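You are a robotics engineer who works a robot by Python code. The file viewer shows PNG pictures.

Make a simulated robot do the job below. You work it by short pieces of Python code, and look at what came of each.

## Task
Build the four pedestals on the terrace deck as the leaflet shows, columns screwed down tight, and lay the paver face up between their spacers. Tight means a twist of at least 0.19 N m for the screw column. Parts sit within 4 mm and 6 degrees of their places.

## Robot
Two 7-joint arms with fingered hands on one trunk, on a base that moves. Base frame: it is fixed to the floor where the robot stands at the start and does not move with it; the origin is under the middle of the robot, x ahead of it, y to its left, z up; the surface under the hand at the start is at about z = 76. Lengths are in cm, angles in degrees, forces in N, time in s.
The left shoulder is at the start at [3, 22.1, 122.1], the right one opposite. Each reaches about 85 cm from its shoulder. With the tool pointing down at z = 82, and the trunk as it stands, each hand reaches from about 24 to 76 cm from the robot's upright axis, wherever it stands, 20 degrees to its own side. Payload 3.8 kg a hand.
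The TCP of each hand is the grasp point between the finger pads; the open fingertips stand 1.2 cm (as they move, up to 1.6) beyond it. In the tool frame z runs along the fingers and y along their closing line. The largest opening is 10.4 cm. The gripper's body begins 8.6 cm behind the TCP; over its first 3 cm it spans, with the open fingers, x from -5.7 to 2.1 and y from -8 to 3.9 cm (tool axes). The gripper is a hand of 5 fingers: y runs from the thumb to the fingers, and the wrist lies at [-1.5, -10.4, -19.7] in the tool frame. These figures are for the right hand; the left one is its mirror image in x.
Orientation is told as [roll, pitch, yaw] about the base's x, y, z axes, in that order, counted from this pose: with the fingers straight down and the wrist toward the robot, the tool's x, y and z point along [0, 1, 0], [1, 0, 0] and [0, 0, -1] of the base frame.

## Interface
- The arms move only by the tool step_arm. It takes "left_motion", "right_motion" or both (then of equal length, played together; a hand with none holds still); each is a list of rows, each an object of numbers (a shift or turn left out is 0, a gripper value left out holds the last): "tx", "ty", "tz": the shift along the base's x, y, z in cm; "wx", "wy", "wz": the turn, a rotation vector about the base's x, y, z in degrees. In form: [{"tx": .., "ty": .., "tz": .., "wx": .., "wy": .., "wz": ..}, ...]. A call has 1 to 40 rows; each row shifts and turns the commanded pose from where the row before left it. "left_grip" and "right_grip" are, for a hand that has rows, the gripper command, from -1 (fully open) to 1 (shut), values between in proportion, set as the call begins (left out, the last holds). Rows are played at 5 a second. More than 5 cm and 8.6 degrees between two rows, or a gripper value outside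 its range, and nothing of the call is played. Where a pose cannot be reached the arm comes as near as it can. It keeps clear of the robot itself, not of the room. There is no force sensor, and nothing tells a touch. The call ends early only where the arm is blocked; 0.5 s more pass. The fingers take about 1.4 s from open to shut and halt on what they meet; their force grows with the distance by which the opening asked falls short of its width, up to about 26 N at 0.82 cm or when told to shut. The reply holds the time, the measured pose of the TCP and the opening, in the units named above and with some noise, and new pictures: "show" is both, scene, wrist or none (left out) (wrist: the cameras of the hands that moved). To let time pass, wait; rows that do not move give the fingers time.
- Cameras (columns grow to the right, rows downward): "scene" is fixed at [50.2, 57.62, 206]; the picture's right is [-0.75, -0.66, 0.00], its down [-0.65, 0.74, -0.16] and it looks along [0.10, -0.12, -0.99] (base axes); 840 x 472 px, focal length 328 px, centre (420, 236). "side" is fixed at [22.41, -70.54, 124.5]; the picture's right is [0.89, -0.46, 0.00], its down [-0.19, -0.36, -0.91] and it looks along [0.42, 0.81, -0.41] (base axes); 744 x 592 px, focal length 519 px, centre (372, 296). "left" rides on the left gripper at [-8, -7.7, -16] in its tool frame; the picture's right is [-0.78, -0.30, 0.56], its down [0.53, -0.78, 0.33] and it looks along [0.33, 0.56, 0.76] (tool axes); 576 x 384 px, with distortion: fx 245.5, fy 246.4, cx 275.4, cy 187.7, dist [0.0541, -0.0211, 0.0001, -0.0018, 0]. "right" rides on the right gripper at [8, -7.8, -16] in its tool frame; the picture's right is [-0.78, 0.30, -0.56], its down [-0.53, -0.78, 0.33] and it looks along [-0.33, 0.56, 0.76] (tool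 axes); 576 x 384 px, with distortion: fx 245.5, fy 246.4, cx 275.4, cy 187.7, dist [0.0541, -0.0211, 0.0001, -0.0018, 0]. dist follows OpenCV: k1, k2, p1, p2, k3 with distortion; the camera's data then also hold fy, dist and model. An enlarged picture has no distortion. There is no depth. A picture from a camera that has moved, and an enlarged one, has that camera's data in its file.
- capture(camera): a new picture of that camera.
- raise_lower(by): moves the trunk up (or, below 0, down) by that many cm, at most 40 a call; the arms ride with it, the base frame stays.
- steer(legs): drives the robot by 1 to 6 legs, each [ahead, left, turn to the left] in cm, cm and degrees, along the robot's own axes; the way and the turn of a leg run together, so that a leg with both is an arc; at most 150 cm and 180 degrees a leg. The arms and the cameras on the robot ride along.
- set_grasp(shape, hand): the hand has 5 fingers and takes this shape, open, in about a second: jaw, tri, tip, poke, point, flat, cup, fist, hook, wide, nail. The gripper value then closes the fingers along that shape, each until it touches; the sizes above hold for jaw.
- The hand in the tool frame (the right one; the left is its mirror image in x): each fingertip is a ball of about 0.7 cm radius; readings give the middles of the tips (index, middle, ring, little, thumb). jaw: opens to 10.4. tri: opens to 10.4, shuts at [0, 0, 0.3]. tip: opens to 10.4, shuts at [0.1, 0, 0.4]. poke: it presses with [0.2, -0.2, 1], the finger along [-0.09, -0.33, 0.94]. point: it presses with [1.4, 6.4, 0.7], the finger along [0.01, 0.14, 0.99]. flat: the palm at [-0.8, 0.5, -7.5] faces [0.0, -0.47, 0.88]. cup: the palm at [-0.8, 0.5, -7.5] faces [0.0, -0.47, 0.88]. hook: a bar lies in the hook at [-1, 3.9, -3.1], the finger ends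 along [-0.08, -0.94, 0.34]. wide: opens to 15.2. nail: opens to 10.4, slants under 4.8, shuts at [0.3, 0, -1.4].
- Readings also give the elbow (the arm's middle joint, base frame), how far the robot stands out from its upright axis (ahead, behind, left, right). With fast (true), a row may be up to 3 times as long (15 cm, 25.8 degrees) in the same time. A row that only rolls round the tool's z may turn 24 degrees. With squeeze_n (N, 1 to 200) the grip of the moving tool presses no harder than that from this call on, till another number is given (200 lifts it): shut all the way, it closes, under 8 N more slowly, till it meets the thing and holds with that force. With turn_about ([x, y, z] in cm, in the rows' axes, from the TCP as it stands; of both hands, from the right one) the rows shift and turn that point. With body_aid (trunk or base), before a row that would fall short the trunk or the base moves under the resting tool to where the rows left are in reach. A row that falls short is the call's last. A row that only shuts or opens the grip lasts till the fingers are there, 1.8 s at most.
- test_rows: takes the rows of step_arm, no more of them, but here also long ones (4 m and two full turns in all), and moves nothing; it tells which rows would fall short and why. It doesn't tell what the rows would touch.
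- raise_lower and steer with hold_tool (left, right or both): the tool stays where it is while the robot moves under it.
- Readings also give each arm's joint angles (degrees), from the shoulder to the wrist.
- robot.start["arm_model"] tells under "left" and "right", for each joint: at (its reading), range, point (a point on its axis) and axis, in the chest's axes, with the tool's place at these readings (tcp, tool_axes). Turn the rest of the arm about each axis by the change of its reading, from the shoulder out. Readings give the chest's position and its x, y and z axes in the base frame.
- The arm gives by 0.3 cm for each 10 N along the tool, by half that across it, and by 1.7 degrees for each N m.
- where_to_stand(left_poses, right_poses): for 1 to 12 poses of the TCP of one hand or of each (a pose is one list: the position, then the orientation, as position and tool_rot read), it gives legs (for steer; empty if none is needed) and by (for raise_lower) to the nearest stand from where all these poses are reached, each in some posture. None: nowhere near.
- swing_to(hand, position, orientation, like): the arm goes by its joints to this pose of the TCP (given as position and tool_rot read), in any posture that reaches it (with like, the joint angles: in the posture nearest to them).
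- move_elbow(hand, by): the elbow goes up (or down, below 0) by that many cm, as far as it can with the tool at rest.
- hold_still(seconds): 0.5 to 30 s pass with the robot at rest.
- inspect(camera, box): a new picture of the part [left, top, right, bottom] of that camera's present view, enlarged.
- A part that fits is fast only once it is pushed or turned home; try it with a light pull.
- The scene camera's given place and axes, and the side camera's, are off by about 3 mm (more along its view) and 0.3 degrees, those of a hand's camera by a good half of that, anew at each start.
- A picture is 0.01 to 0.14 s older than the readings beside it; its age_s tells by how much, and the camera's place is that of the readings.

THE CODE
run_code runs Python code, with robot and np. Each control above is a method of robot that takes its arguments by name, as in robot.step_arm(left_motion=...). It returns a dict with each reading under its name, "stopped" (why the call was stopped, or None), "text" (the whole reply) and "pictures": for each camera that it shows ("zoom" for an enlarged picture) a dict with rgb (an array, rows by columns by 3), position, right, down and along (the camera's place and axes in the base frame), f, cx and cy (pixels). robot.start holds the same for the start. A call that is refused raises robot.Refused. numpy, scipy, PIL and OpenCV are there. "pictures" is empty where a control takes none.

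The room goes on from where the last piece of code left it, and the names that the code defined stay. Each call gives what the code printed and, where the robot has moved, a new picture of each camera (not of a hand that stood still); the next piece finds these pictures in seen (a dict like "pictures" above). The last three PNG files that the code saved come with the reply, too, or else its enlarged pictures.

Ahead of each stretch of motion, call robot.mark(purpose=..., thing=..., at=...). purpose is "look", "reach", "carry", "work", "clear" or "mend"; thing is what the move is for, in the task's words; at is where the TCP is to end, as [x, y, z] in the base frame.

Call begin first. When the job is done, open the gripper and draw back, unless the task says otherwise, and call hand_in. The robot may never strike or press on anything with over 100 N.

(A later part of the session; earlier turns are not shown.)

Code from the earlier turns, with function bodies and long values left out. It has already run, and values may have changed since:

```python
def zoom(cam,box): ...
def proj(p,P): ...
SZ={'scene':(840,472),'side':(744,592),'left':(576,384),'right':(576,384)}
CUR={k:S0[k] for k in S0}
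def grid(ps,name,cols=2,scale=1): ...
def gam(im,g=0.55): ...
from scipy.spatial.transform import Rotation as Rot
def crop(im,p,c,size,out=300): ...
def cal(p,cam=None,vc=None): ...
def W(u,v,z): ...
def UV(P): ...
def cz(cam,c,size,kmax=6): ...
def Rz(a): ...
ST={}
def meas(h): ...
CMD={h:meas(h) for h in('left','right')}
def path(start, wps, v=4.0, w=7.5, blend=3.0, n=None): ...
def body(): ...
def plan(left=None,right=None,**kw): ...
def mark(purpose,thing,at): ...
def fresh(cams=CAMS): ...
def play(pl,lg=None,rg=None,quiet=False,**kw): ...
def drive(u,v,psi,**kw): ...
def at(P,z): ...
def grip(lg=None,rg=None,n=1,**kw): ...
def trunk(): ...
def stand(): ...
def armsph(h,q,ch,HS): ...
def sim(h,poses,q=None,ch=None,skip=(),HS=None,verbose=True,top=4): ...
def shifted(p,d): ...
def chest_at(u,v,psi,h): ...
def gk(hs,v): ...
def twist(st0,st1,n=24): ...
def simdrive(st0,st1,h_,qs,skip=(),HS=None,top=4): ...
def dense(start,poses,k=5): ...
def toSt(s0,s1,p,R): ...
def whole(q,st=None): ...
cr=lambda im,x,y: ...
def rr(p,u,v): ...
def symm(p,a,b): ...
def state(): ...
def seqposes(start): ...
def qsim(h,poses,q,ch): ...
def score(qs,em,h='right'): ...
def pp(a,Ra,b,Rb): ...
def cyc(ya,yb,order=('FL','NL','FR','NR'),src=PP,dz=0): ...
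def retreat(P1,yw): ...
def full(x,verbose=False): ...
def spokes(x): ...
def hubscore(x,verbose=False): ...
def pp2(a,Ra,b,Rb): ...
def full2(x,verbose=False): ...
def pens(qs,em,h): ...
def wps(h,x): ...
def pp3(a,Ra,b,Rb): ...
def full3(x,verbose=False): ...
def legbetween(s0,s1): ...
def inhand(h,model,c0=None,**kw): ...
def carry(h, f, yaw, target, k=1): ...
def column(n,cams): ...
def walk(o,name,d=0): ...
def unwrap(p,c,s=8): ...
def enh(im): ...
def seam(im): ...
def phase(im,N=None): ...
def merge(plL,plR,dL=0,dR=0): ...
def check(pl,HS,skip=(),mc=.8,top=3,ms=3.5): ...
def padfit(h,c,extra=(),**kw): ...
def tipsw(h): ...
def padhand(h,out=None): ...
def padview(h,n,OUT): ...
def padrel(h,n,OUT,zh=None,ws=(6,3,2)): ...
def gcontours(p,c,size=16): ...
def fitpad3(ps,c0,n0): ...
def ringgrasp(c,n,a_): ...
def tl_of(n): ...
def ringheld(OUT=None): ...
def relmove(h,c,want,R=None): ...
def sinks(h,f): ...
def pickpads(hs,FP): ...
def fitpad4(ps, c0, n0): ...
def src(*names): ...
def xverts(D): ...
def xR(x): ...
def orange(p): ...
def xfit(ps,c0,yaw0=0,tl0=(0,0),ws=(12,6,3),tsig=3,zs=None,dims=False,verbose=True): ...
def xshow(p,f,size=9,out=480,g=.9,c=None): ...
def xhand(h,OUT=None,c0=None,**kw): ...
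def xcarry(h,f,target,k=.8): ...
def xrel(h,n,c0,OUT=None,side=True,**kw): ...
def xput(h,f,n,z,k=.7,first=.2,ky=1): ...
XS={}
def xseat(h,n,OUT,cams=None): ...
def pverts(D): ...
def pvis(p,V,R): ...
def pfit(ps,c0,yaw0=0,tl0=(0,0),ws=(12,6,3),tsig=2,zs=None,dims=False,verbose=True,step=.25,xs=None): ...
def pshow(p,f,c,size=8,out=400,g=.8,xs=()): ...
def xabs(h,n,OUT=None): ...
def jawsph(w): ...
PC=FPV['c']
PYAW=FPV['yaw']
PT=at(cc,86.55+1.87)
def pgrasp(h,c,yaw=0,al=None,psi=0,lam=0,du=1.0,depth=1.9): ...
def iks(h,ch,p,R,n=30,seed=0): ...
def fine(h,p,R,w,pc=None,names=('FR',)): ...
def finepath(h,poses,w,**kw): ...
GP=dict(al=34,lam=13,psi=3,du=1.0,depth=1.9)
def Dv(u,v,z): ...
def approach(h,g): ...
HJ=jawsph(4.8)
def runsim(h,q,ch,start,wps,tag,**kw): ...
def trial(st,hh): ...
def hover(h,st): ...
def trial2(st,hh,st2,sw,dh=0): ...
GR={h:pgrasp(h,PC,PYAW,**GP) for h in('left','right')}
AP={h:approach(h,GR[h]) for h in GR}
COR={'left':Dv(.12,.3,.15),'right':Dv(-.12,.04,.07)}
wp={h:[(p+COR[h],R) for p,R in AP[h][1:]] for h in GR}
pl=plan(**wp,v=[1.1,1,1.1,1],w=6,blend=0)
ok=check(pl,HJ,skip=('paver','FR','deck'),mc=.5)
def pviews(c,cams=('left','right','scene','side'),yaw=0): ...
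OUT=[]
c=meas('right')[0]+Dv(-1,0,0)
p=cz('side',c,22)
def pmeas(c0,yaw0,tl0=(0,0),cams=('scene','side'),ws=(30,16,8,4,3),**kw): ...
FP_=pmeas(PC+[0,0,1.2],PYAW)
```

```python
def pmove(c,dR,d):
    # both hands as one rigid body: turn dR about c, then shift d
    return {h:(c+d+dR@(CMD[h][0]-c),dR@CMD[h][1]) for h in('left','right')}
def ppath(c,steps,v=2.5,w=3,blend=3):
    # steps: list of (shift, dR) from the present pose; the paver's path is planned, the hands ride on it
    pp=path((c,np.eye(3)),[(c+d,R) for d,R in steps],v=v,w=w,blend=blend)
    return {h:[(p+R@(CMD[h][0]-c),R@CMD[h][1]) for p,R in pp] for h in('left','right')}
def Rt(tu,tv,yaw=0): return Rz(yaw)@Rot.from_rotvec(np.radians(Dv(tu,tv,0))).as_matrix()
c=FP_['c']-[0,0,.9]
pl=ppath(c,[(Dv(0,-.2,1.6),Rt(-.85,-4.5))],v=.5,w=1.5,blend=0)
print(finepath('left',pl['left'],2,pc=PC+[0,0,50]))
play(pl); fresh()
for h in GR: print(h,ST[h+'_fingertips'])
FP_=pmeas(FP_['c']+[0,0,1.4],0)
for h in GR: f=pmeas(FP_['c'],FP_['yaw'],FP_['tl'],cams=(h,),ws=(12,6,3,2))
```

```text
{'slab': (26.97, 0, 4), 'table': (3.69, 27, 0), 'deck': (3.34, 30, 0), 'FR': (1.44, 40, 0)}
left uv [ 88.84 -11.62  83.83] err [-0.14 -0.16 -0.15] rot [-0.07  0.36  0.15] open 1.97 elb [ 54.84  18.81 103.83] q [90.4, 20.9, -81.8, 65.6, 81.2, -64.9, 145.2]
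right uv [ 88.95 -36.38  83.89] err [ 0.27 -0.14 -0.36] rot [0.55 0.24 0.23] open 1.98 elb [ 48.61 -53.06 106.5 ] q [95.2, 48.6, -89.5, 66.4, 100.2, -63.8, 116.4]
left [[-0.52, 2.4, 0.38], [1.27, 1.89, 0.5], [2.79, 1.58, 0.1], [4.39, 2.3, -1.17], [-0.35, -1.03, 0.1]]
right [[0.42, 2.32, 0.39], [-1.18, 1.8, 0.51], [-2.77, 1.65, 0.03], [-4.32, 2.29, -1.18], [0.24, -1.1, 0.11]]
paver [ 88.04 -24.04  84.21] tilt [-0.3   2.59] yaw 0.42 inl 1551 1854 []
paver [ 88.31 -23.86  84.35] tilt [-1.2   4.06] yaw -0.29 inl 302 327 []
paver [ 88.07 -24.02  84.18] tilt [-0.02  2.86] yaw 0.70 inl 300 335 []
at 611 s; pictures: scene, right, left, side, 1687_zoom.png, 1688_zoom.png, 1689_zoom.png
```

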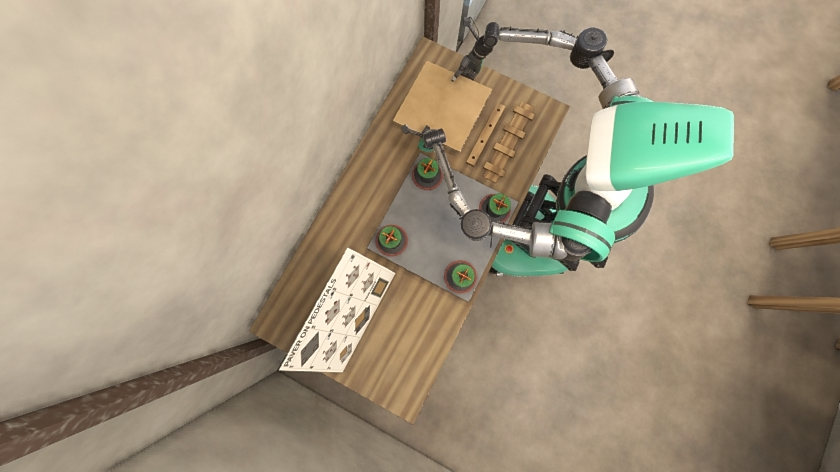

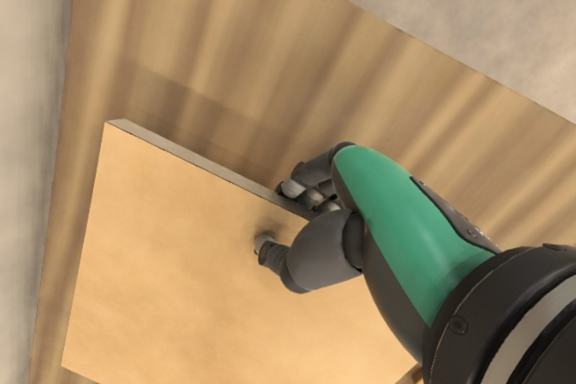

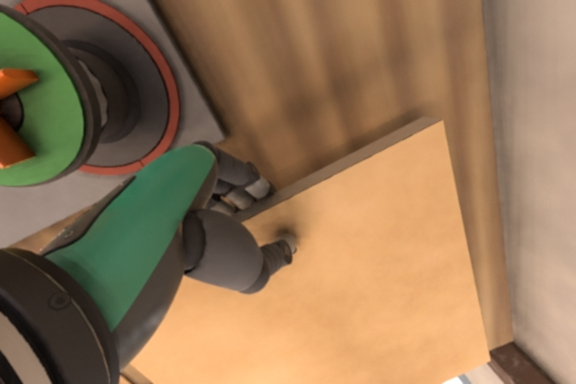

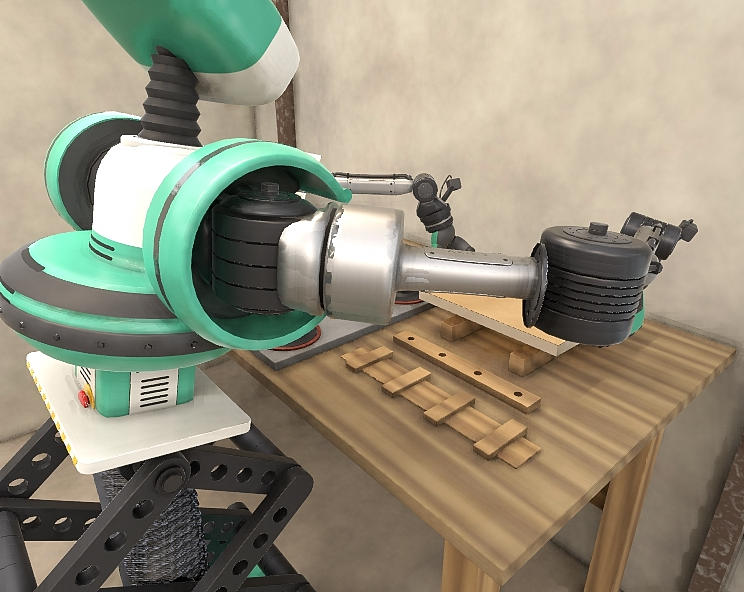

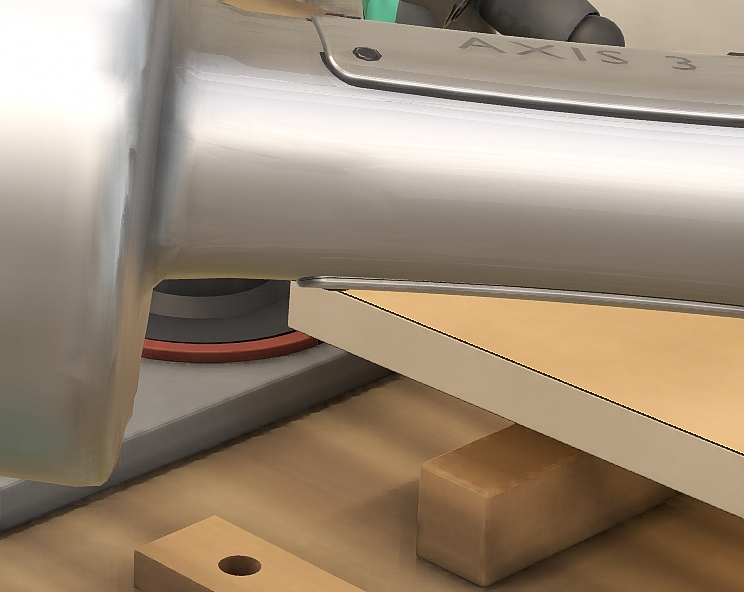

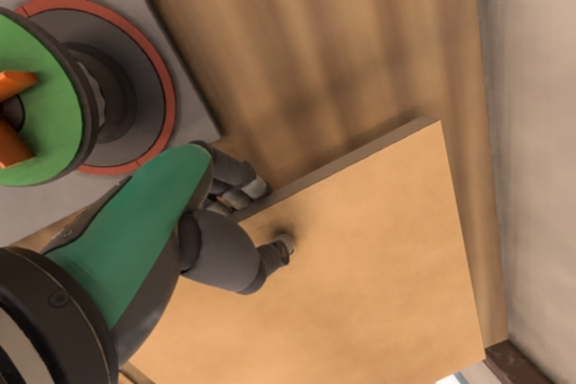

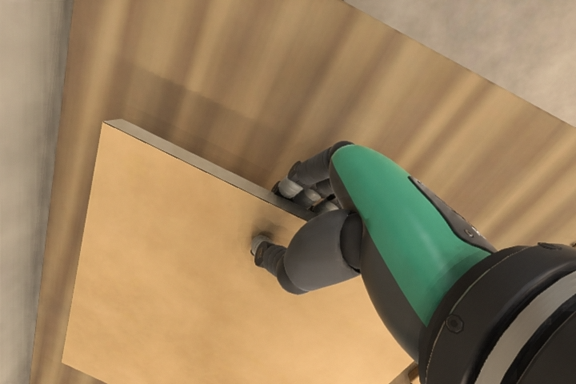

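```python
c=FP_['c']-[0,0,.9]
pl=ppath(c,[(Dv(0,-.8,2),Rt(.15,-1.5,-.2)),(Dv(-.5,-1.2,5.5),Rt(.3,-2.6,-.4))],v=[1,1.3],w=1.5,blend=0)
print(finepath('left',pl['left'],2,pc=PC+[0,0,50])); ok=check(pl,jawsph(2),skip=('paver','FR'))
if ok:
    play(pl); fresh()
    for h in GR: print(h,ST[h+'_fingertips'])
    FP_=pmeas(FP_['c']+Dv(-.5,-1.2,5.5),0); print(ST['clock'])
```

```text
{'slab': (21.18, 5, 5), 'table': (5.25, 27, 0), 'deck': (4.68, 30, 0), 'FR': (2.13, 40, 0)}
left err 0.0 q [ 95.  22. -81.  71.  80. -68. 149.] margin 23 j7 el [ 56.  19. 106.] [('deck', (8.1, 23, 0)), ('table', (10.0, 23, 0)), ('NL', (12.7, 6, 0))]
right err 0.0 q [100.  54. -88.  74.  99. -67. 120.] margin 48 j6 el [ 47. -55. 108.] [('table', (10.4, 23, 0)), ('wall', (19.4, 24, 0)), ('NR', (32.2, 0, 11))]
rows 6 arms apart 17.2 j6max [-65, -64]
left uv [ 88.62 -12.81  89.35] err [ 0.09 -0.14 -0.24] rot [0.22 0.52 0.14] open 1.98 elb [ 55.43  19.22 106.22] q [95.2, 21.3, -81.0, 70.0, 80.7, -68.3, 149.1]
right uv [ 88.36 -37.64  89.17] err [ 0.31 -0.19 -0.54] rot [0.43 0.7  0.11] open 1.98 elb [ 47.12 -54.7  108.14] q [99.3, 53.1, -87.7, 71.6, 99.7, -67.1, 118.3]
left [[-0.52, 2.4, 0.38], [1.21, 1.83, 0.52], [2.79, 1.58, 0.1], [4.34, 2.24, -1.16], [-0.35, -1.03, 0.1]]
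right [[0.42, 2.32, 0.39], [-1.18, 1.8, 0.51], [-2.77, 1.65, 0.03], [-4.32, 2.29, -1.18], [0.24, -1.1, 0.11]]
paver [ 87.56 -25.27  89.67] tilt [0.35 0.66] yaw -0.01 inl 1344 1688 []
612.2
at 612 s; pictures: scene, right, left, side, 1701_zoom.png, 1702_zoom.png, 1703_zoom.png
```

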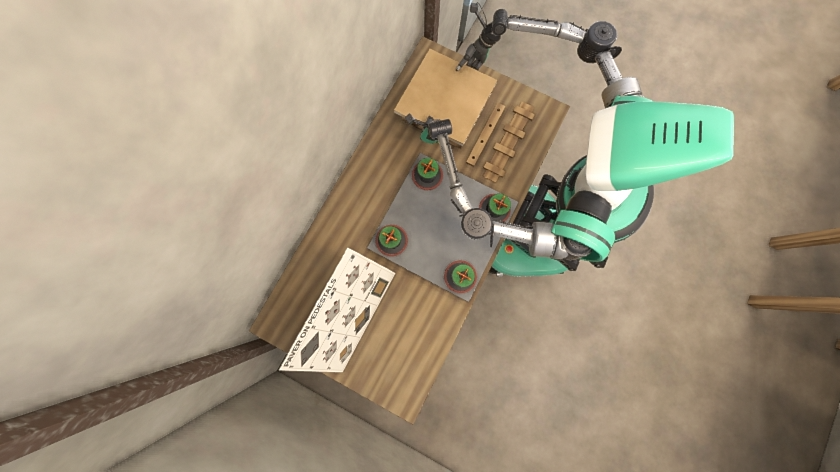

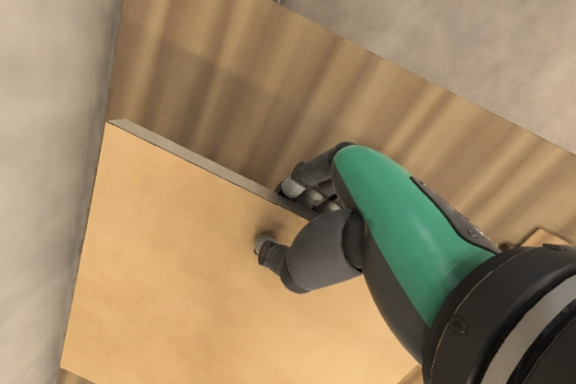

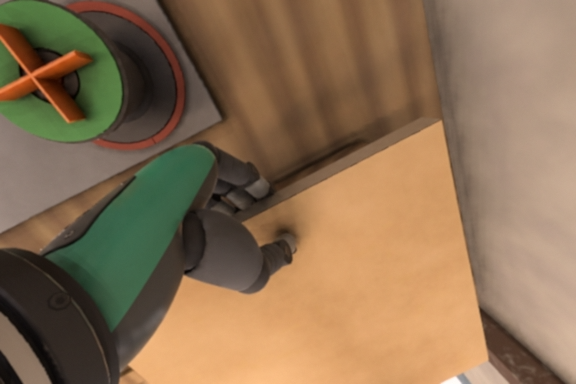

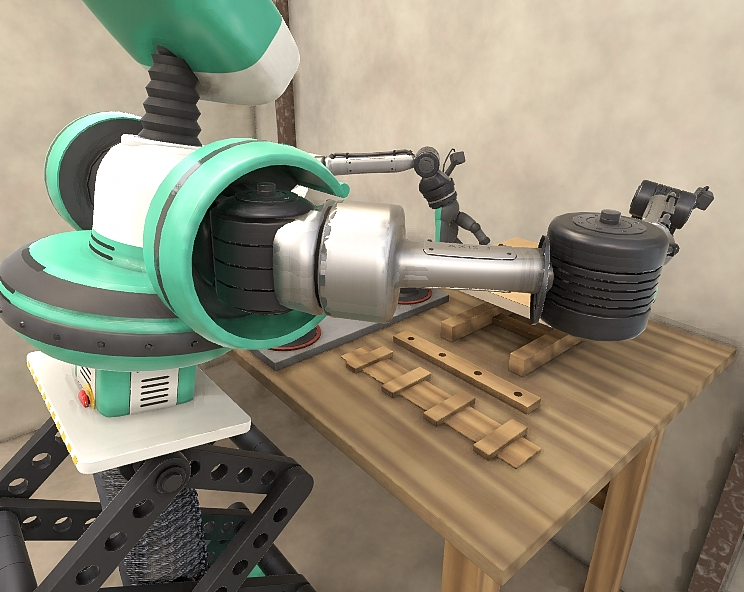

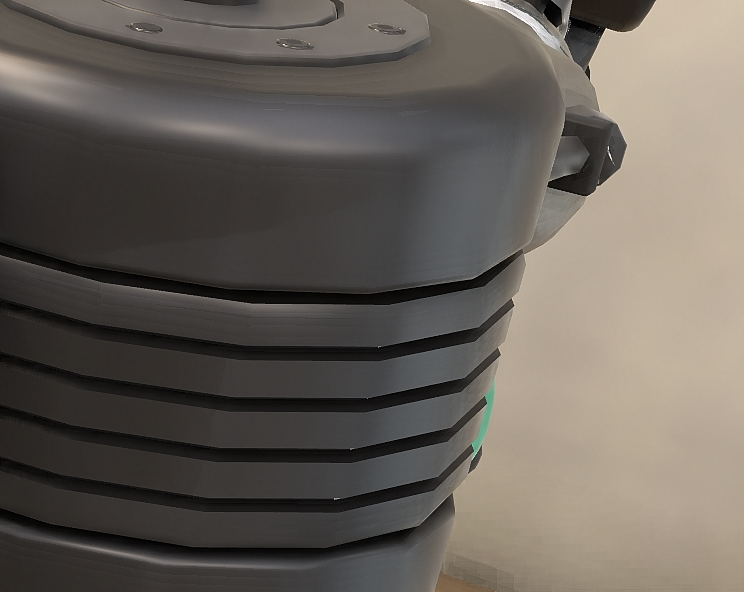

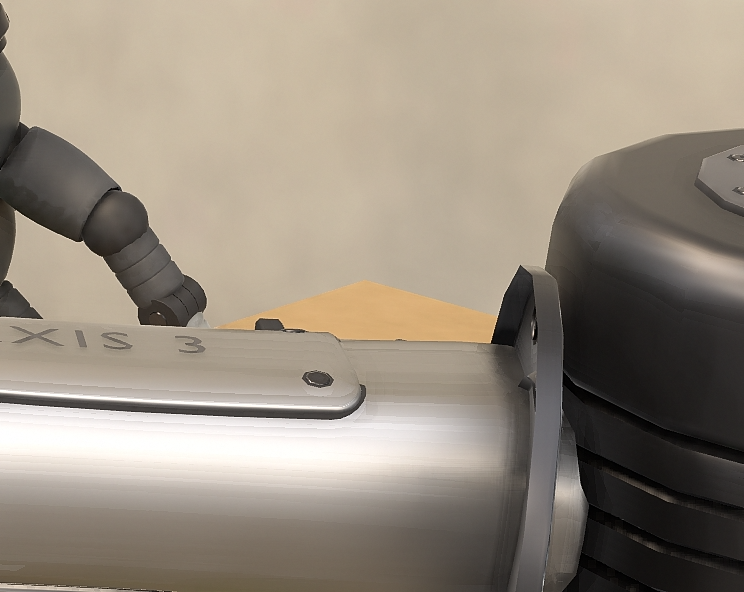

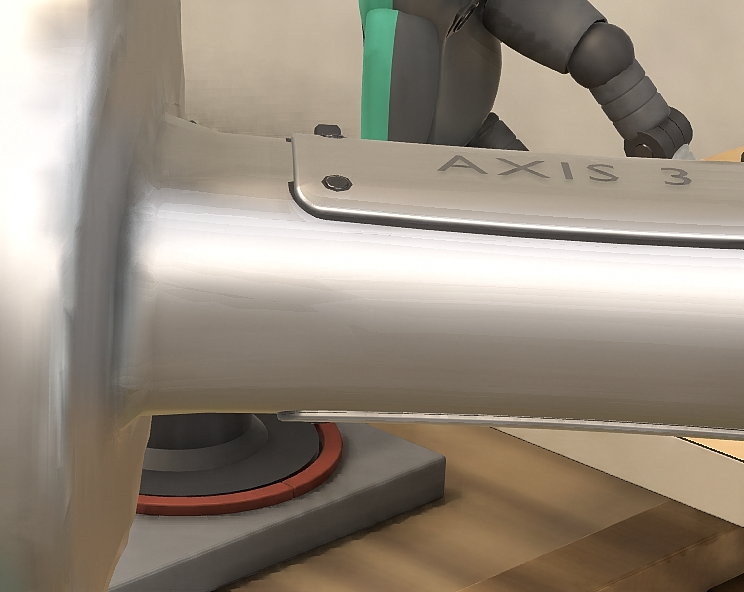

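```python
def occl2(qs,ch,P,cam):
    o=np.array(CUR[cam]['position']); d=np.array(P)-o; L=np.linalg.norm(d); d/=L; best=9
    for h,q in qs.items():
        S=armsph(h,q,ch,jawsph(2))[0]; s=(S[:,:3]-o)@d; m=(s>5)&(s<L-3)
        if m.any(): best=min(best,(np.linalg.norm(S[m,:3]-o-s[m,None]*d,axis=1)-S[m,3]).min())
    return round(float(best),1)
c=FP_['c']-[0,0,.9]; sA=stand(); HJ2=jawsph(2)
for stB in((10,19,.09),(5,19,.09),(2,24,.09),(5,28,.09),(10,26,.09),(5,12,.09)):
    pre=toSt(stB,sA,at(PT,95.3-.9),np.eye(3))[0]; dR=Rt(-.35,-.66,0)
    pl=ppath(c,[(Dv(-1.5,0,5),dR),(pre-c,dR)],v=[1.8,2.5]); Q={}; chB=chest_at(*stB,trunk()); out=[]
    for h in pl:
        q=sim(h,dense(CMD[h],pl[h],2),HS=HJ2,skip=('paver',),verbose=False); mg=sim.last['mg'].min(); w=min(v[0] for v in sim.last['worst'].values())
        p,R=toSt(sA,stB,*pl[h][-1]); q=sim(h,dense((p,R),[(p-[0,0,6.9],R)],4),q=q,ch=chB,HS=HJ2,skip=('paver',),verbose=False); Q[h]=q; out.append((q.round(0).astype(int).tolist(),int(min(mg,sim.last['mg'].min())),w))
    print(stB,UV(pre).round(1),out); print('    ',{cam:{n:occl2(Q,chB,at(XS[n]['c'],88),cam) for n in XS} for cam in('side','scene')})
```

```text
(10, 19, 0.09) [ 75.6 -11.8  94.4] [([90, 59, -79, 111, 80, -66, 153], 16, 3.5), ([102, 61, -92, 113, 83, -63, 156], 16, 15.9)]
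     {'side': {'FL': -1.8, 'FR': 7.0, 'NL': -0.4, 'NR': -0.6}, 'scene': {'FL': 9.0, 'FR': 9.0, 'NL': 2.0, 'NR': 7.2}}
(5, 19, 0.09) [ 80.6 -11.8  94.4] [([91, 52, -79, 98, 82, -66, 147], 19, 3.4), ([102, 54, -91, 100, 86, -63, 149], 22, 15.9)]
     {'side': {'FL': -1.6, 'FR': 7.2, 'NL': -2.2, 'NR': -0.4}, 'scene': {'FL': 9.0, 'FR': 9.0, 'NL': 1.9, 'NR': 7.2}}
(2, 24, 0.09) [ 83.6 -16.8  94.4] [([93, 41, -80, 89, 81, -67, 149], 20, 3.6), ([101, 55, -90, 91, 91, -63, 138], 33, 15.9)]
     {'side': {'FL': -1.6, 'FR': 7.2, 'NL': -4.0, 'NR': 3.4}, 'scene': {'FL': 9.0, 'FR': 9.0, 'NL': 1.9, 'NR': 7.2}}
(5, 28, 0.09) [ 80.6 -20.8  94.4] [([93, 39, -81, 96, 77, -67, 158], 14, 4.1), ([101, 64, -90, 98, 92, -63, 135], 36, 15.9)]
     {'side': {'FL': -1.6, 'FR': 7.2, 'NL': -4.6, 'NR': 4.6}, 'scene': {'FL': 9.0, 'FR': 9.0, 'NL': 2.0, 'NR': 7.2}}
(10, 26, 0.09) [ 75.6 -18.8  94.4] [([92, 48, -81, 109, 76, -67, 163], 9, 4.1), ([101, 70, -91, 111, 88, -62, 143], 28, 15.9)]
     {'side': {'FL': -1.6, 'FR': 7.2, 'NL': -1.7, 'NR': 1.4}, 'scene': {'FL': 9.0, 'FR': 9.0, 'NL': 2.1, 'NR': 7.2}}
(5, 12, 0.09) [80.6 -4.8 94.4] [([90, 60, -77, 97, 88, -66, 136], 20, 3.3), ([103, 44, -92, 99, 82, -63, 159], 13, 15.9)]
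     {'side': {'FL': -3.1, 'FR': 5.3, 'NL': -0.9, 'NR': 0.3}, 'scene': {'FL': 9.0, 'FR': 9.0, 'NL': 1.9, 'NR': 7.2}}
at 612 s; pictures: none, as the robot has not moved
```

```python
STB=(3,24.5,sA[2]); pre=toSt(STB,sA,at(PT,95.3-.9),np.eye(3))[0]; dR=Rt(-.35,-.66,0)
pl=ppath(c,[(Dv(-1,.3,4.6),dR),(pre-c,dR)],v=[1.6,2.2])
ok=check(pl,HJ2,skip=('paver',),mc=2); Q={h:check.QS[h][-1] for h in pl}
ok&=simdrive(sA,STB,trunk(),Q,skip=('paver',),HS=HJ2)>2; print(ok,UV(pre))
if ok:
    mark('carry','paver',pgrasp('right',PT,**GP)[0]); play(pl)
    OFFS={h:(meas(h)[0]-CMD[h][0],meas(h)[1]@CMD[h][1].T) for h in pl}
    drive(*STB); fresh()
    for h in GR: print(h,ST[h+'_fingertips'])
    FP_=pmeas(at(PT,95.3),0)
```

```text
left err 0.0 q [ 98.  41. -77.  92.  84. -73. 151.] margin 20 j7 el [ 52.  28. 108.] [('FR', (3.6, 49, 13)), ('NL', (12.7, 6, 15)), ('deck', (13.8, 23, 0))]
right err 0.0 q [106.  57. -88.  94.  94. -70. 139.] margin 33 j7 el [ 46. -56. 110.] [('table', (15.9, 23, 0)), ('wall', (20.9, 24, 0)), ('FR', (27.6, 30, 15))]
rows 8 arms apart 17.2 j6max [-68, -67]
drive [ 3.8 14.3  3.9 73.5] under 3.8 [('l:FR', (2.3, 47, 2)), ('r:NR', (6.5, 56, 23)), ('l:NL', (6.6, 56, 23)), ('r:FR', (8.0, 32, 18))]
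True [ 82.64 -17.26  94.4 ]
left uv [83.61 -4.97 94.97] err [ 0.01 -0.31 -0.18] rot [ 0.16  0.4  -0.01] open 1.98 elb [ 51.49  28.11 107.98] q [97.6, 40.2, -77.3, 90.9, 84.5, -73.7, 151.0]
right uv [ 83.55 -29.43  94.97] err [ 0.43  0.   -0.45] rot [ 0.58  0.48 -0.02] open 1.98 elb [ 45.84 -55.59 110.64] q [105.8, 56.2, -88.0, 91.8, 95.2, -69.8, 137.4]
base uv [ 2.94 24.88] head -0.61 chest [  6.98  24.41 109.91] bow 12.2 [-17.5, 28.2] [65.0, 38.0, 46.0, 51.5] t 617.6
left uv [66.92 29.86 95.08] err [-0.07 -0.08 -0.04] rot [ 0.03  0.01 -0.04] open 1.98 elb [ 34.86  63.03 107.83] q [97.7, 40.2, -77.2, 90.8, 84.6, -73.8, 151.0]
right uv [66.51  5.28 94.92] err [-0.    0.04 -0.08] rot [-0.04  0.   -0.03] open 1.98 elb [ 28.72 -20.24 110.51] q [105.8, 56.1, -87.9, 91.8, 95.2, -69.9, 137.4]
left [[-0.52, 2.4, 0.38], [1.13, 1.86, 0.47], [2.79, 1.58, 0.1], [4.21, 2.16, -1.13], [-0.35, -1.03, 0.1]]
right [[0.43, 2.39, 0.42], [-1.18, 1.8, 0.51], [-2.77, 1.65, 0.03], [-4.32, 2.29, -1.18], [0.24, -1.1, 0.11]]
paver [65.86 17.57 95.4 ] tilt [ 0.3  -0.02] yaw -0.49 inl 1391 1798 []
at 618 s; pictures: scene, right, left, side, 1718_zoom.png, 1719_zoom.png, 1720_zoom.png
```

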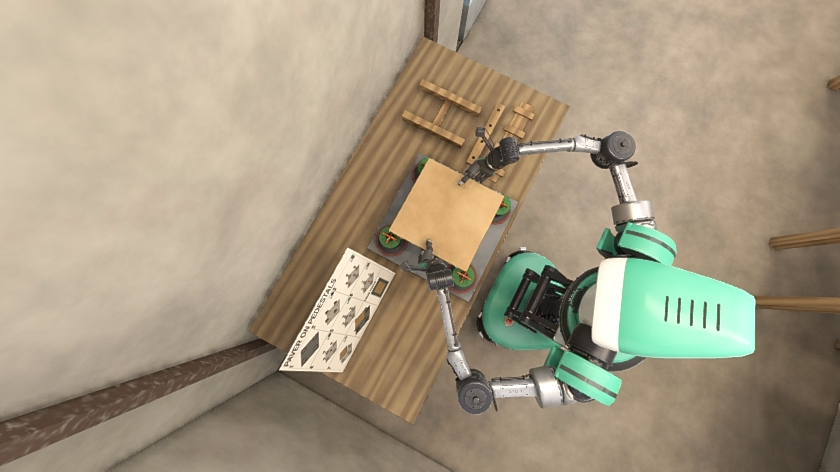

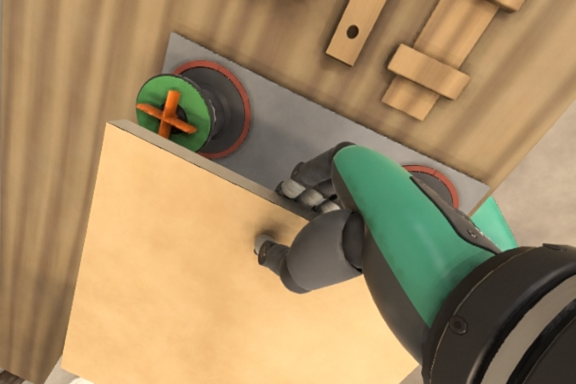

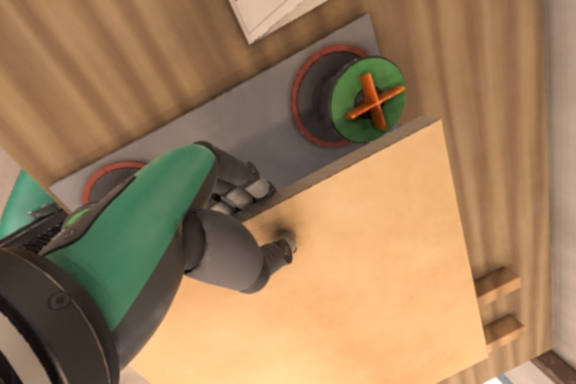

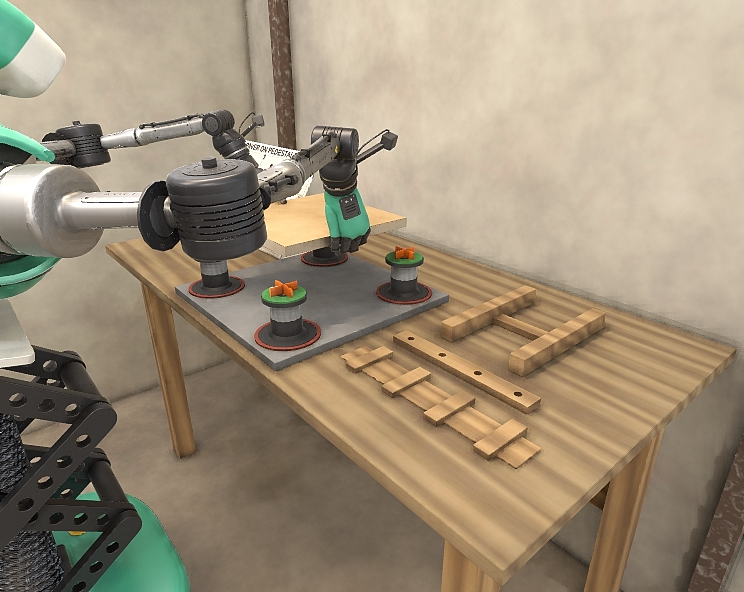

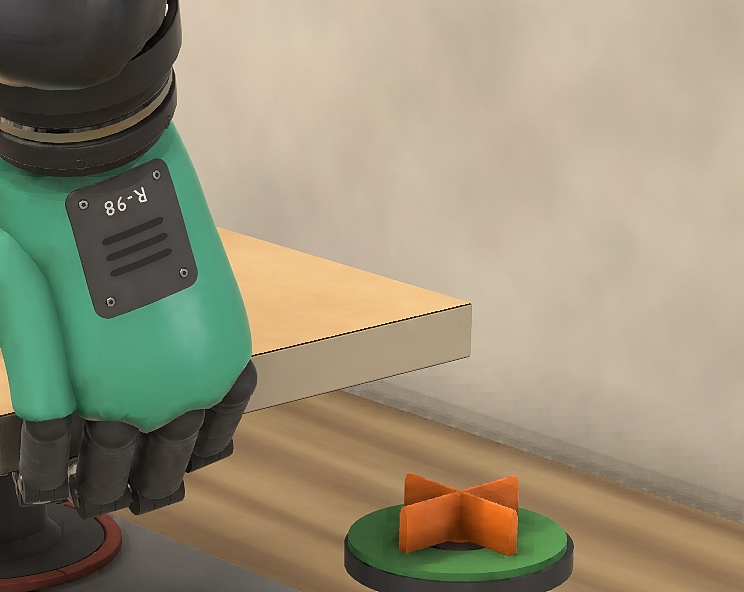

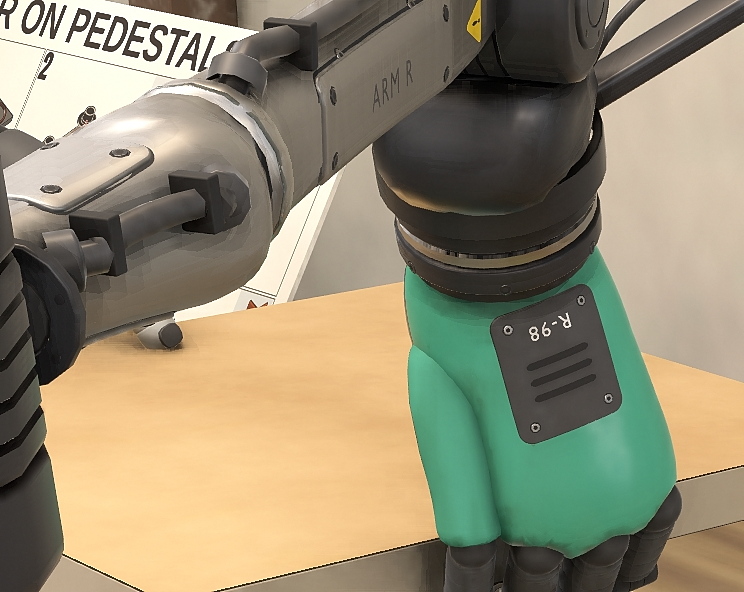

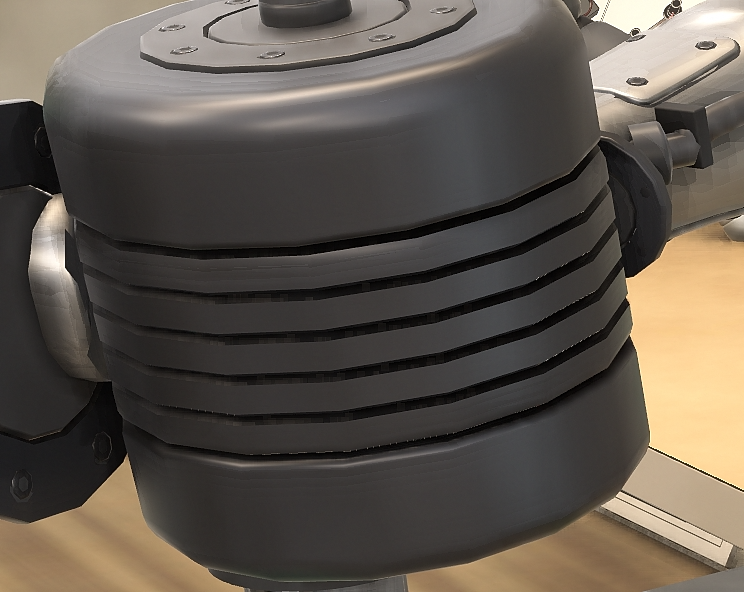

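```python
PTG=W(65.50,18.17,88.42); PYT=-.1
def pcorr(f,z,k=1,tgt=None,tl=(0,0)):
    tgt=PTG if tgt is None else tgt; c=f['c']-.93*f['ax']; t=np.degrees(UV([*f['tl'],0]))[:2]
    dR=Rt((tl[0]-t[0])*k,(tl[1]-t[1])*k,PYT-f['yaw']); return c,at(tgt,z-.93)-c,dR
c,d,dR=pcorr(FP_,91.0)
pl=ppath(c,[(d+[0,0,2],dR),(d,dR)],v=[1,.8],w=1,blend=0)
play(pl); fresh()
CN={'NR':(-1,-1),'FR':(1,-1),'FL':(1,1),'NL':(-1,1)}
VW=[('NR','side'),('FR','side'),('FR','right'),('FL','left'),('FL','scene'),('NL','scene'),('NR','scene'),('FR','scene')]
def pcorners(c0,yaw0=-.1,tl0=(0,0),OUT=None,views=None,ws=(16,8,4,3)):
    ps=[]; cs=[]
    for n,cam in views or VW:
        X=at(XS[n]['c'],87.8)-Dv(CN[n][0],CN[n][1],0)*.8; p=cz(cam,X,12)
        try:
            f=xfit([p],at(XS[n]['c'],86.55),XS[n]['yaw'],ws=(10,5,3) if cam!='scene' else (6,3,2),tsig=.05,zs=.003,verbose=False); d=at(XS[n]['c'],86.55)-f['c']
        except Exception as e: f=dict(n=0,N=0,yaw=0); d=np.zeros(3)
        good=f['n']>25 and np.linalg.norm(d)<.45; print('  ',n,cam,'shift',UV(d)[:2].round(2),'yaw %.1f'%f['yaw'],f['n'],f['N'],'' if good else 'unused')
        if good or cam in('scene','side'): ps.append(shifted(p,d) if good else p); cs.append((n,X))
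    f=pfit(ps,c0,yaw0,tl0,ws=ws,tsig=3,step=.15)
    gaps={}
    for k,n in enumerate(('NR','FR','FL','NL')):
        b=UV(f['V'][4+k]-XS[n]['c']); gaps[n]=(round(-b[0]*CN[n][0]-.195,2),round(-b[1]*CN[n][1]-.195,2),round(f['V'][4+k][2],2))
    print('   gaps (u,v,z bottom)',{k:tuple(float(x) for x in v) for k,v in gaps.items()}); f['gaps']=gaps
    if OUT is not None:
        for p,(n,X) in zip(ps,cs): OUT.append(pshow(p,f,X,9,420))
    return f
OUT=[]; FP_=pcorners(at(PTG,91),OUT=OUT,ws=(25,12,6,3)); grid(OUT,'a.png',cols=4)
```

```text
left uv [66.37 30.6  90.59] err [-0.19  0.05 -0.07] rot [ 0.04  0.04 -0.23] open 1.97 elb [ 34.65  63.92 105.99] q [92.9, 42.1, -78.4, 92.9, 81.4, -69.4, 151.1]
right uv [65.82  5.81 90.89] err [-0.41 -0.03  0.22] rot [ 0.15  0.03 -0.34] open 1.95 elb [ 28.31 -20.69 109.24] q [101.6, 57.0, -88.9, 94.4, 92.1, -65.5, 138.9]
   NR side shift [-0.03 -0.05] yaw -1.4 88 96 
   FR side shift [0.08 0.08] yaw -0.8 61 63 
   FR right shift [ 0.13 -0.09] yaw -0.6 74 94 
   FL left shift [-0.12 -0.11] yaw 0.5 73 99 
   FL scene shift [-0.04  0.07] yaw 1.2 42 54 
   NL scene shift [0.11 0.02] yaw -0.5 54 55 
   NR scene shift [ 0.19 -0.03] yaw 1.5 28 33 
   FR scene shift [-0.08  0.  ] yaw -1.8 37 42 
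paver [65.21 18.15 91.15] tilt [-0.62  0.16] yaw -0.96 inl 1839 2502 []
   gaps (u,v,z bottom) {'NR': (-0.32, 0.25, 89.48), 'FR': (0.66, -0.21, 89.4), 'FL': (0.15, 0.31, 89.07), 'NL': (0.01, -0.08, 89.15)}
at 620 s; pictures: scene, right, left, side, a.png
```

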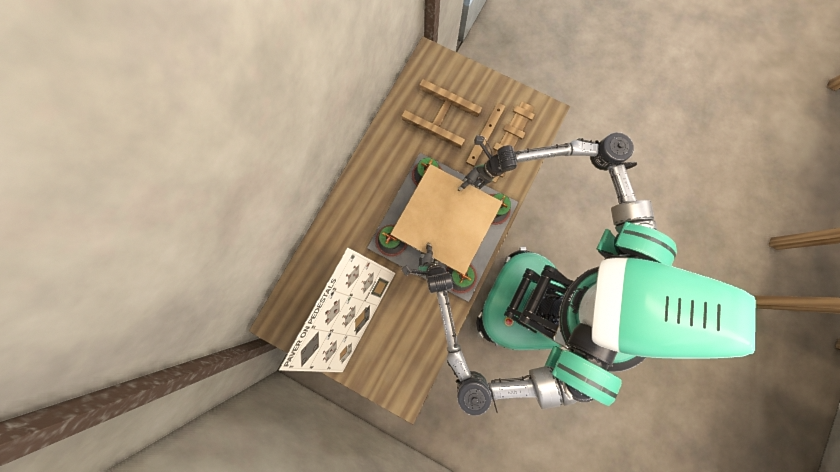

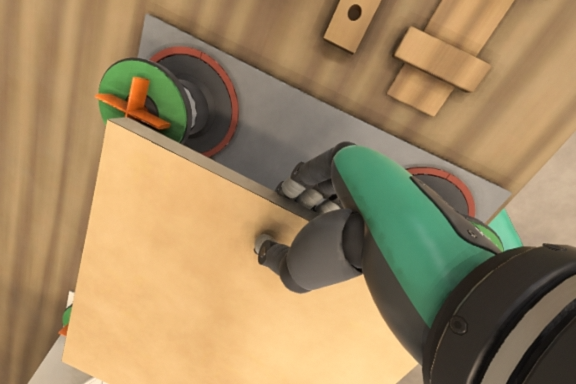

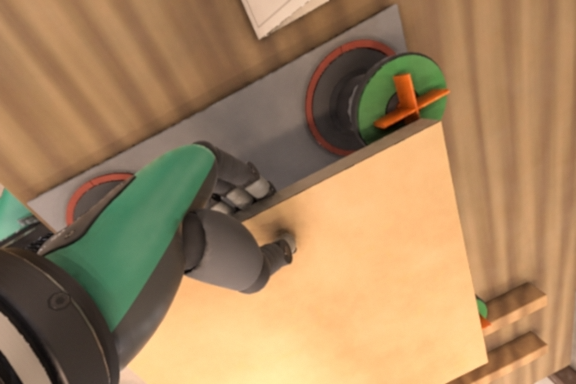

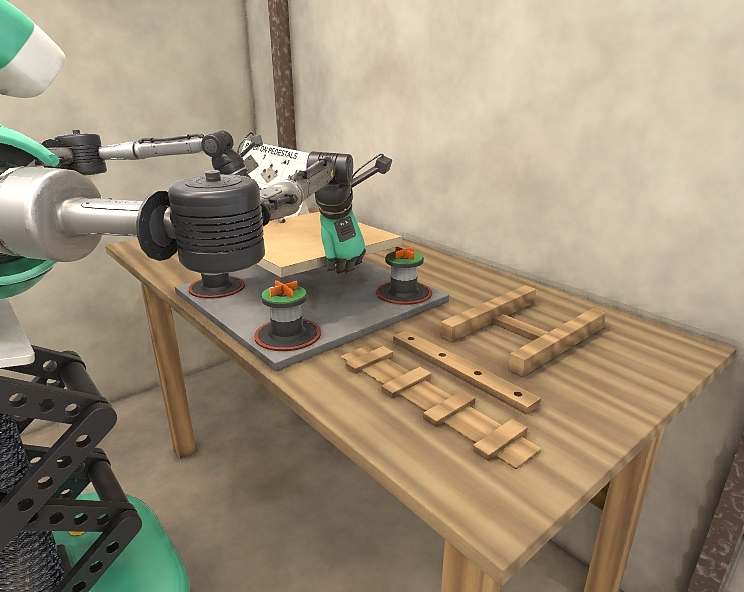

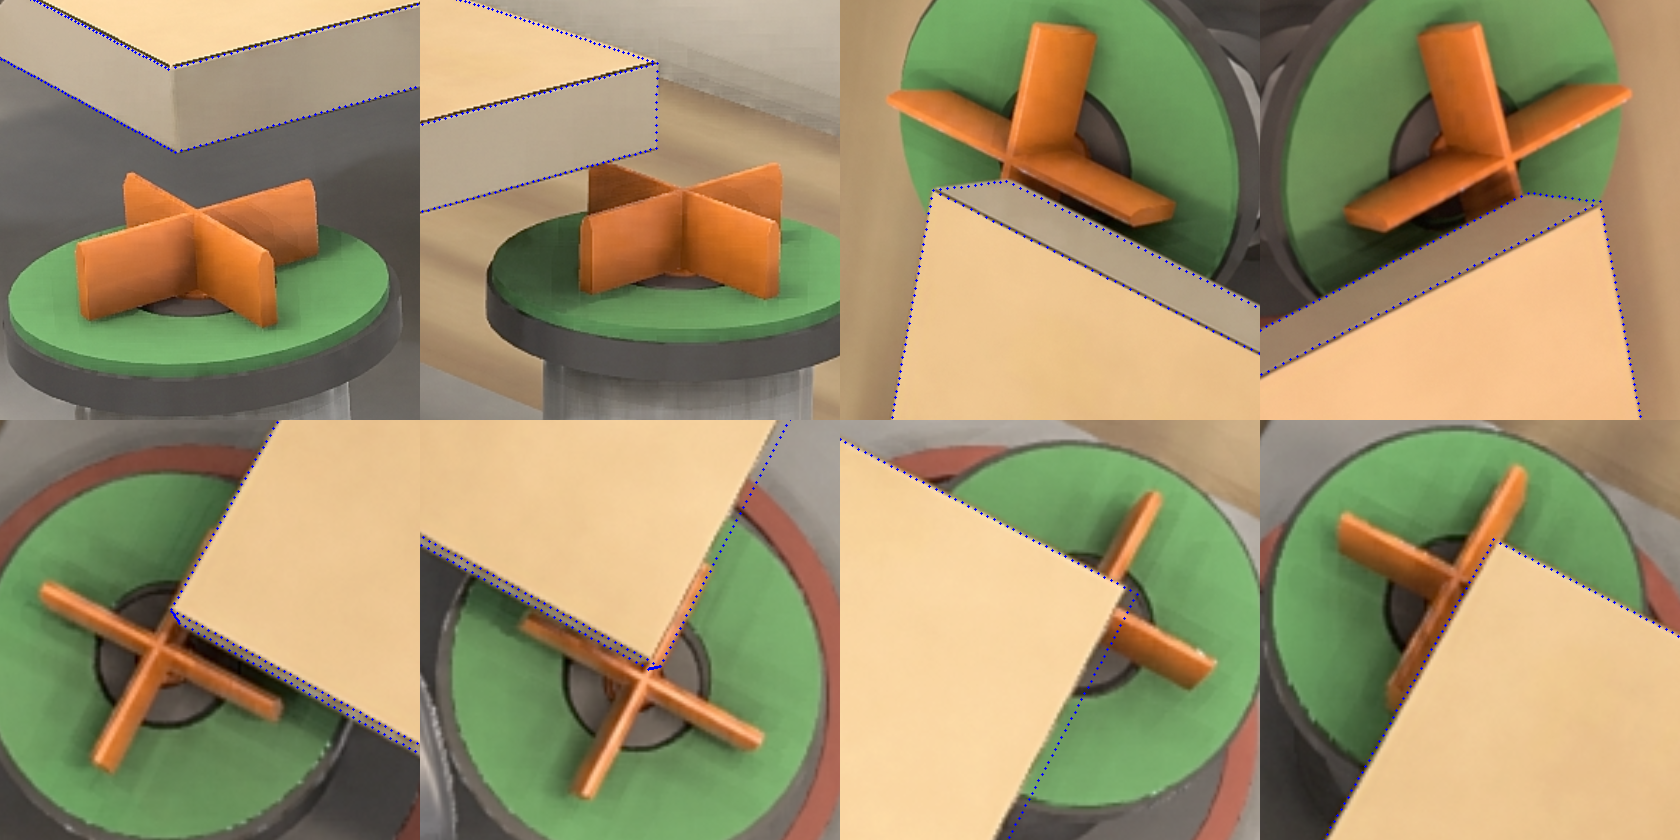

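```python
def gapsof(f):
    g={}
    for k,n in enumerate(('NR','FR','FL','NL')):
        b=UV(f['V'][4+k]-XS[n]['c']); g[n]=(round(float(-b[0]*CN[n][0]-.195),2),round(float(-b[1]*CN[n][1]-.195),2),round(float(f['V'][4+k][2]),2))
    return g
XC={n:at(XS[n]['c'],87.8)-Dv(CN[n][0],CN[n][1],0)*.8 for n in CN}
pC=[cz('scene',XC[n],12) for n in CN]; pS=[cz('side',XC[n],12) for n in('NR','FR')]
f1=pfit(pC+pS,FP_['c'],FP_['yaw'],FP_['tl'],ws=(12,8,4,3),tsig=3,step=.15); print(gapsof(f1))
f2=pfit(pC,f1['c'],f1['yaw'],f1['tl'],ws=(12,8,4,3),tsig=.01,zs=.003,step=.15); print(gapsof(f2))
f3=pfit(pS,f1['c'],f1['yaw'],f1['tl'],ws=(8,4,3),tsig=3,step=.15); print(gapsof(f3))
f4=pfit(pC+pS,f1['c'],f1['yaw'],f1['tl'],ws=(8,4,3),tsig=3,step=.15,dims=True)
grid([pshow(p,f1,XC[n],9,420) for p,n in zip(pC+pS,list(CN)+['NR','FR'])],'a.png',cols=3)
```

```text
paver [65.27 18.16 91.13] tilt [-0.66  0.24] yaw -1.03 inl 1845 2118 []
{'NR': (-0.28, 0.28, 89.49), 'FR': (0.62, -0.22, 89.37), 'FL': (0.07, 0.32, 89.02), 'NL': (0.09, -0.11, 89.14)}
paver [65.24 18.17 91.12] tilt [-0.67  0.24] yaw -1.05 inl 1324 1472 []
{'NR': (-0.31, 0.29, 89.49), 'FR': (0.65, -0.22, 89.37), 'FL': (0.1, 0.32, 89.02), 'NL': (0.07, -0.11, 89.14)}
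paver [65.41 18.3  91.07] tilt [-0.66  0.18] yaw -1.15 inl 526 647 []
{'NR': (-0.18, 0.45, 89.41), 'FR': (0.51, -0.12, 89.32), 'FL': (-0.1, 0.22, 88.98), 'NL': (0.26, -0.27, 89.07)}
paver [65.25 18.16 91.14] tilt [-0.59  0.2 ] yaw -1.05 inl 1864 2117 [29.78 29.87  1.86]
at 620 s; pictures: a.png
```

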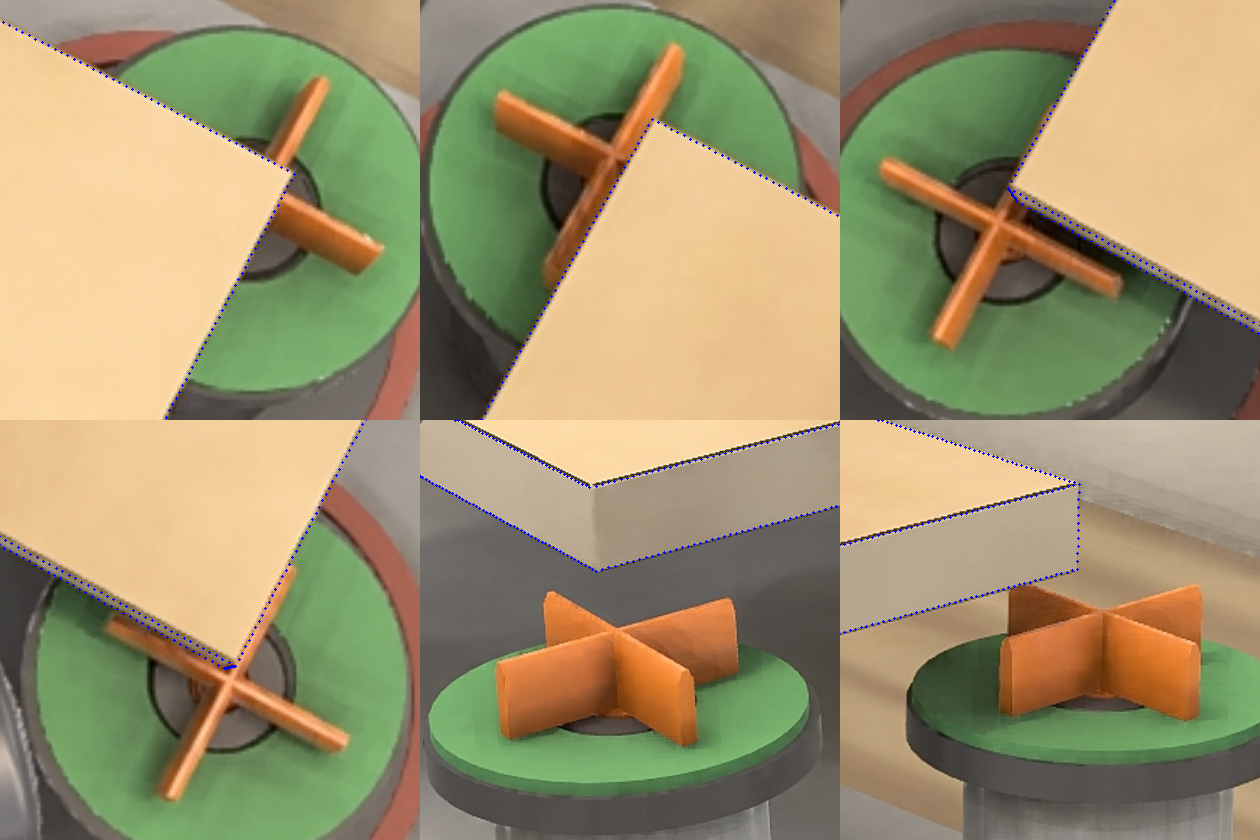

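```python
XS['NL']['c']=W(50.25,33.44,86.55); PTG=W(65.48,18.17,88.42)
def pcorners(c0,yaw0=-.1,tl0=(0,0),OUT=None,ws=(16,8,4,3)):
    ps=[cz('scene',XC[n],12) for n in CN]+[cz('side',XC[n],12) for n in('NR','FR')]; ns=list(CN)+['NR','FR']
    for n,cam in(('FR','right'),('FL','left')):
        p=cz(cam,XC[n],12); f=xfit([p],at(XS[n]['c'],86.55),XS[n]['yaw'],ws=(12,6,3),tsig=.05,zs=.003,verbose=False); d=at(XS[n]['c'],86.55)-f['c']
        if f['n']>40 and np.linalg.norm(d)<.45: ps.append(shifted(p,d)); ns.append(n)
        print('  ',n,cam,UV(d)[:2],'yaw %.1f'%f['yaw'],f['n'],f['N'])
    f=pfit(ps,c0,yaw0,tl0,ws=ws,tsig=3,step=.15); f['gaps']=gapsof(f); print('  ',f['gaps'])
    if len(ps)==8:
        g=pfit(ps[6:],f['c'],f['yaw'],f['tl'],ws=(8,4,3),tsig=.02,zs=.02,step=.15,verbose=False); print('   hand cams only',UV(g['c']),round(g['yaw'],2),{k:v for k,v in gapsof(g).items() if k[0]=='F'})
    if OUT is not None:
        for p,n in zip(ps,ns): OUT.append(pshow(p,f,XC[n],9,420))
    return f
FP_=f1
c,d,dR=pcorr(FP_,90.78,k=.9)
play(ppath(c,[(d,dR)],v=.15,w=.35,blend=0)); fresh()
OUT=[]; FP_=pcorners(at(PTG,90.8),OUT=OUT); grid(OUT,'a.png',cols=4)
```

```text
left uv [66.36 30.62 90.31] err [-0.2   0.04 -0.13] rot [-0.46  0.23 -0.26] open 1.97 elb [ 34.38  63.75 105.88] q [92.8, 42.1, -78.6, 93.3, 80.6, -69.4, 152.5]
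right uv [66.16  5.9  90.51] err [-0.49  0.02  0.31] rot [-0.3  -0.08 -0.26] open 1.97 elb [ 28.7  -20.48 108.72] q [100.8, 56.3, -88.7, 93.0, 92.3, -64.8, 136.9]
   FR right [ 0.1  -0.16] yaw -0.5 76 97
   FL left [-0.24  0.02] yaw 0.4 67 91
paver [65.49 18.22 90.79] tilt [-0.15  0.17] yaw -0.01 inl 2263 2556 []
   {'NR': (0.2, 0.08, 89.0), 'FR': (0.13, 0.11, 88.91), 'FL': (0.12, -0.02, 88.83), 'NL': (0.11, 0.1, 88.92)}
   hand cams only [65.47 18.19 90.78] 0.04 {'FR': (0.13, 0.1, 88.91), 'FL': (0.15, -0.0, 88.83)}
at 622 s; pictures: scene, right, side, a.png
```

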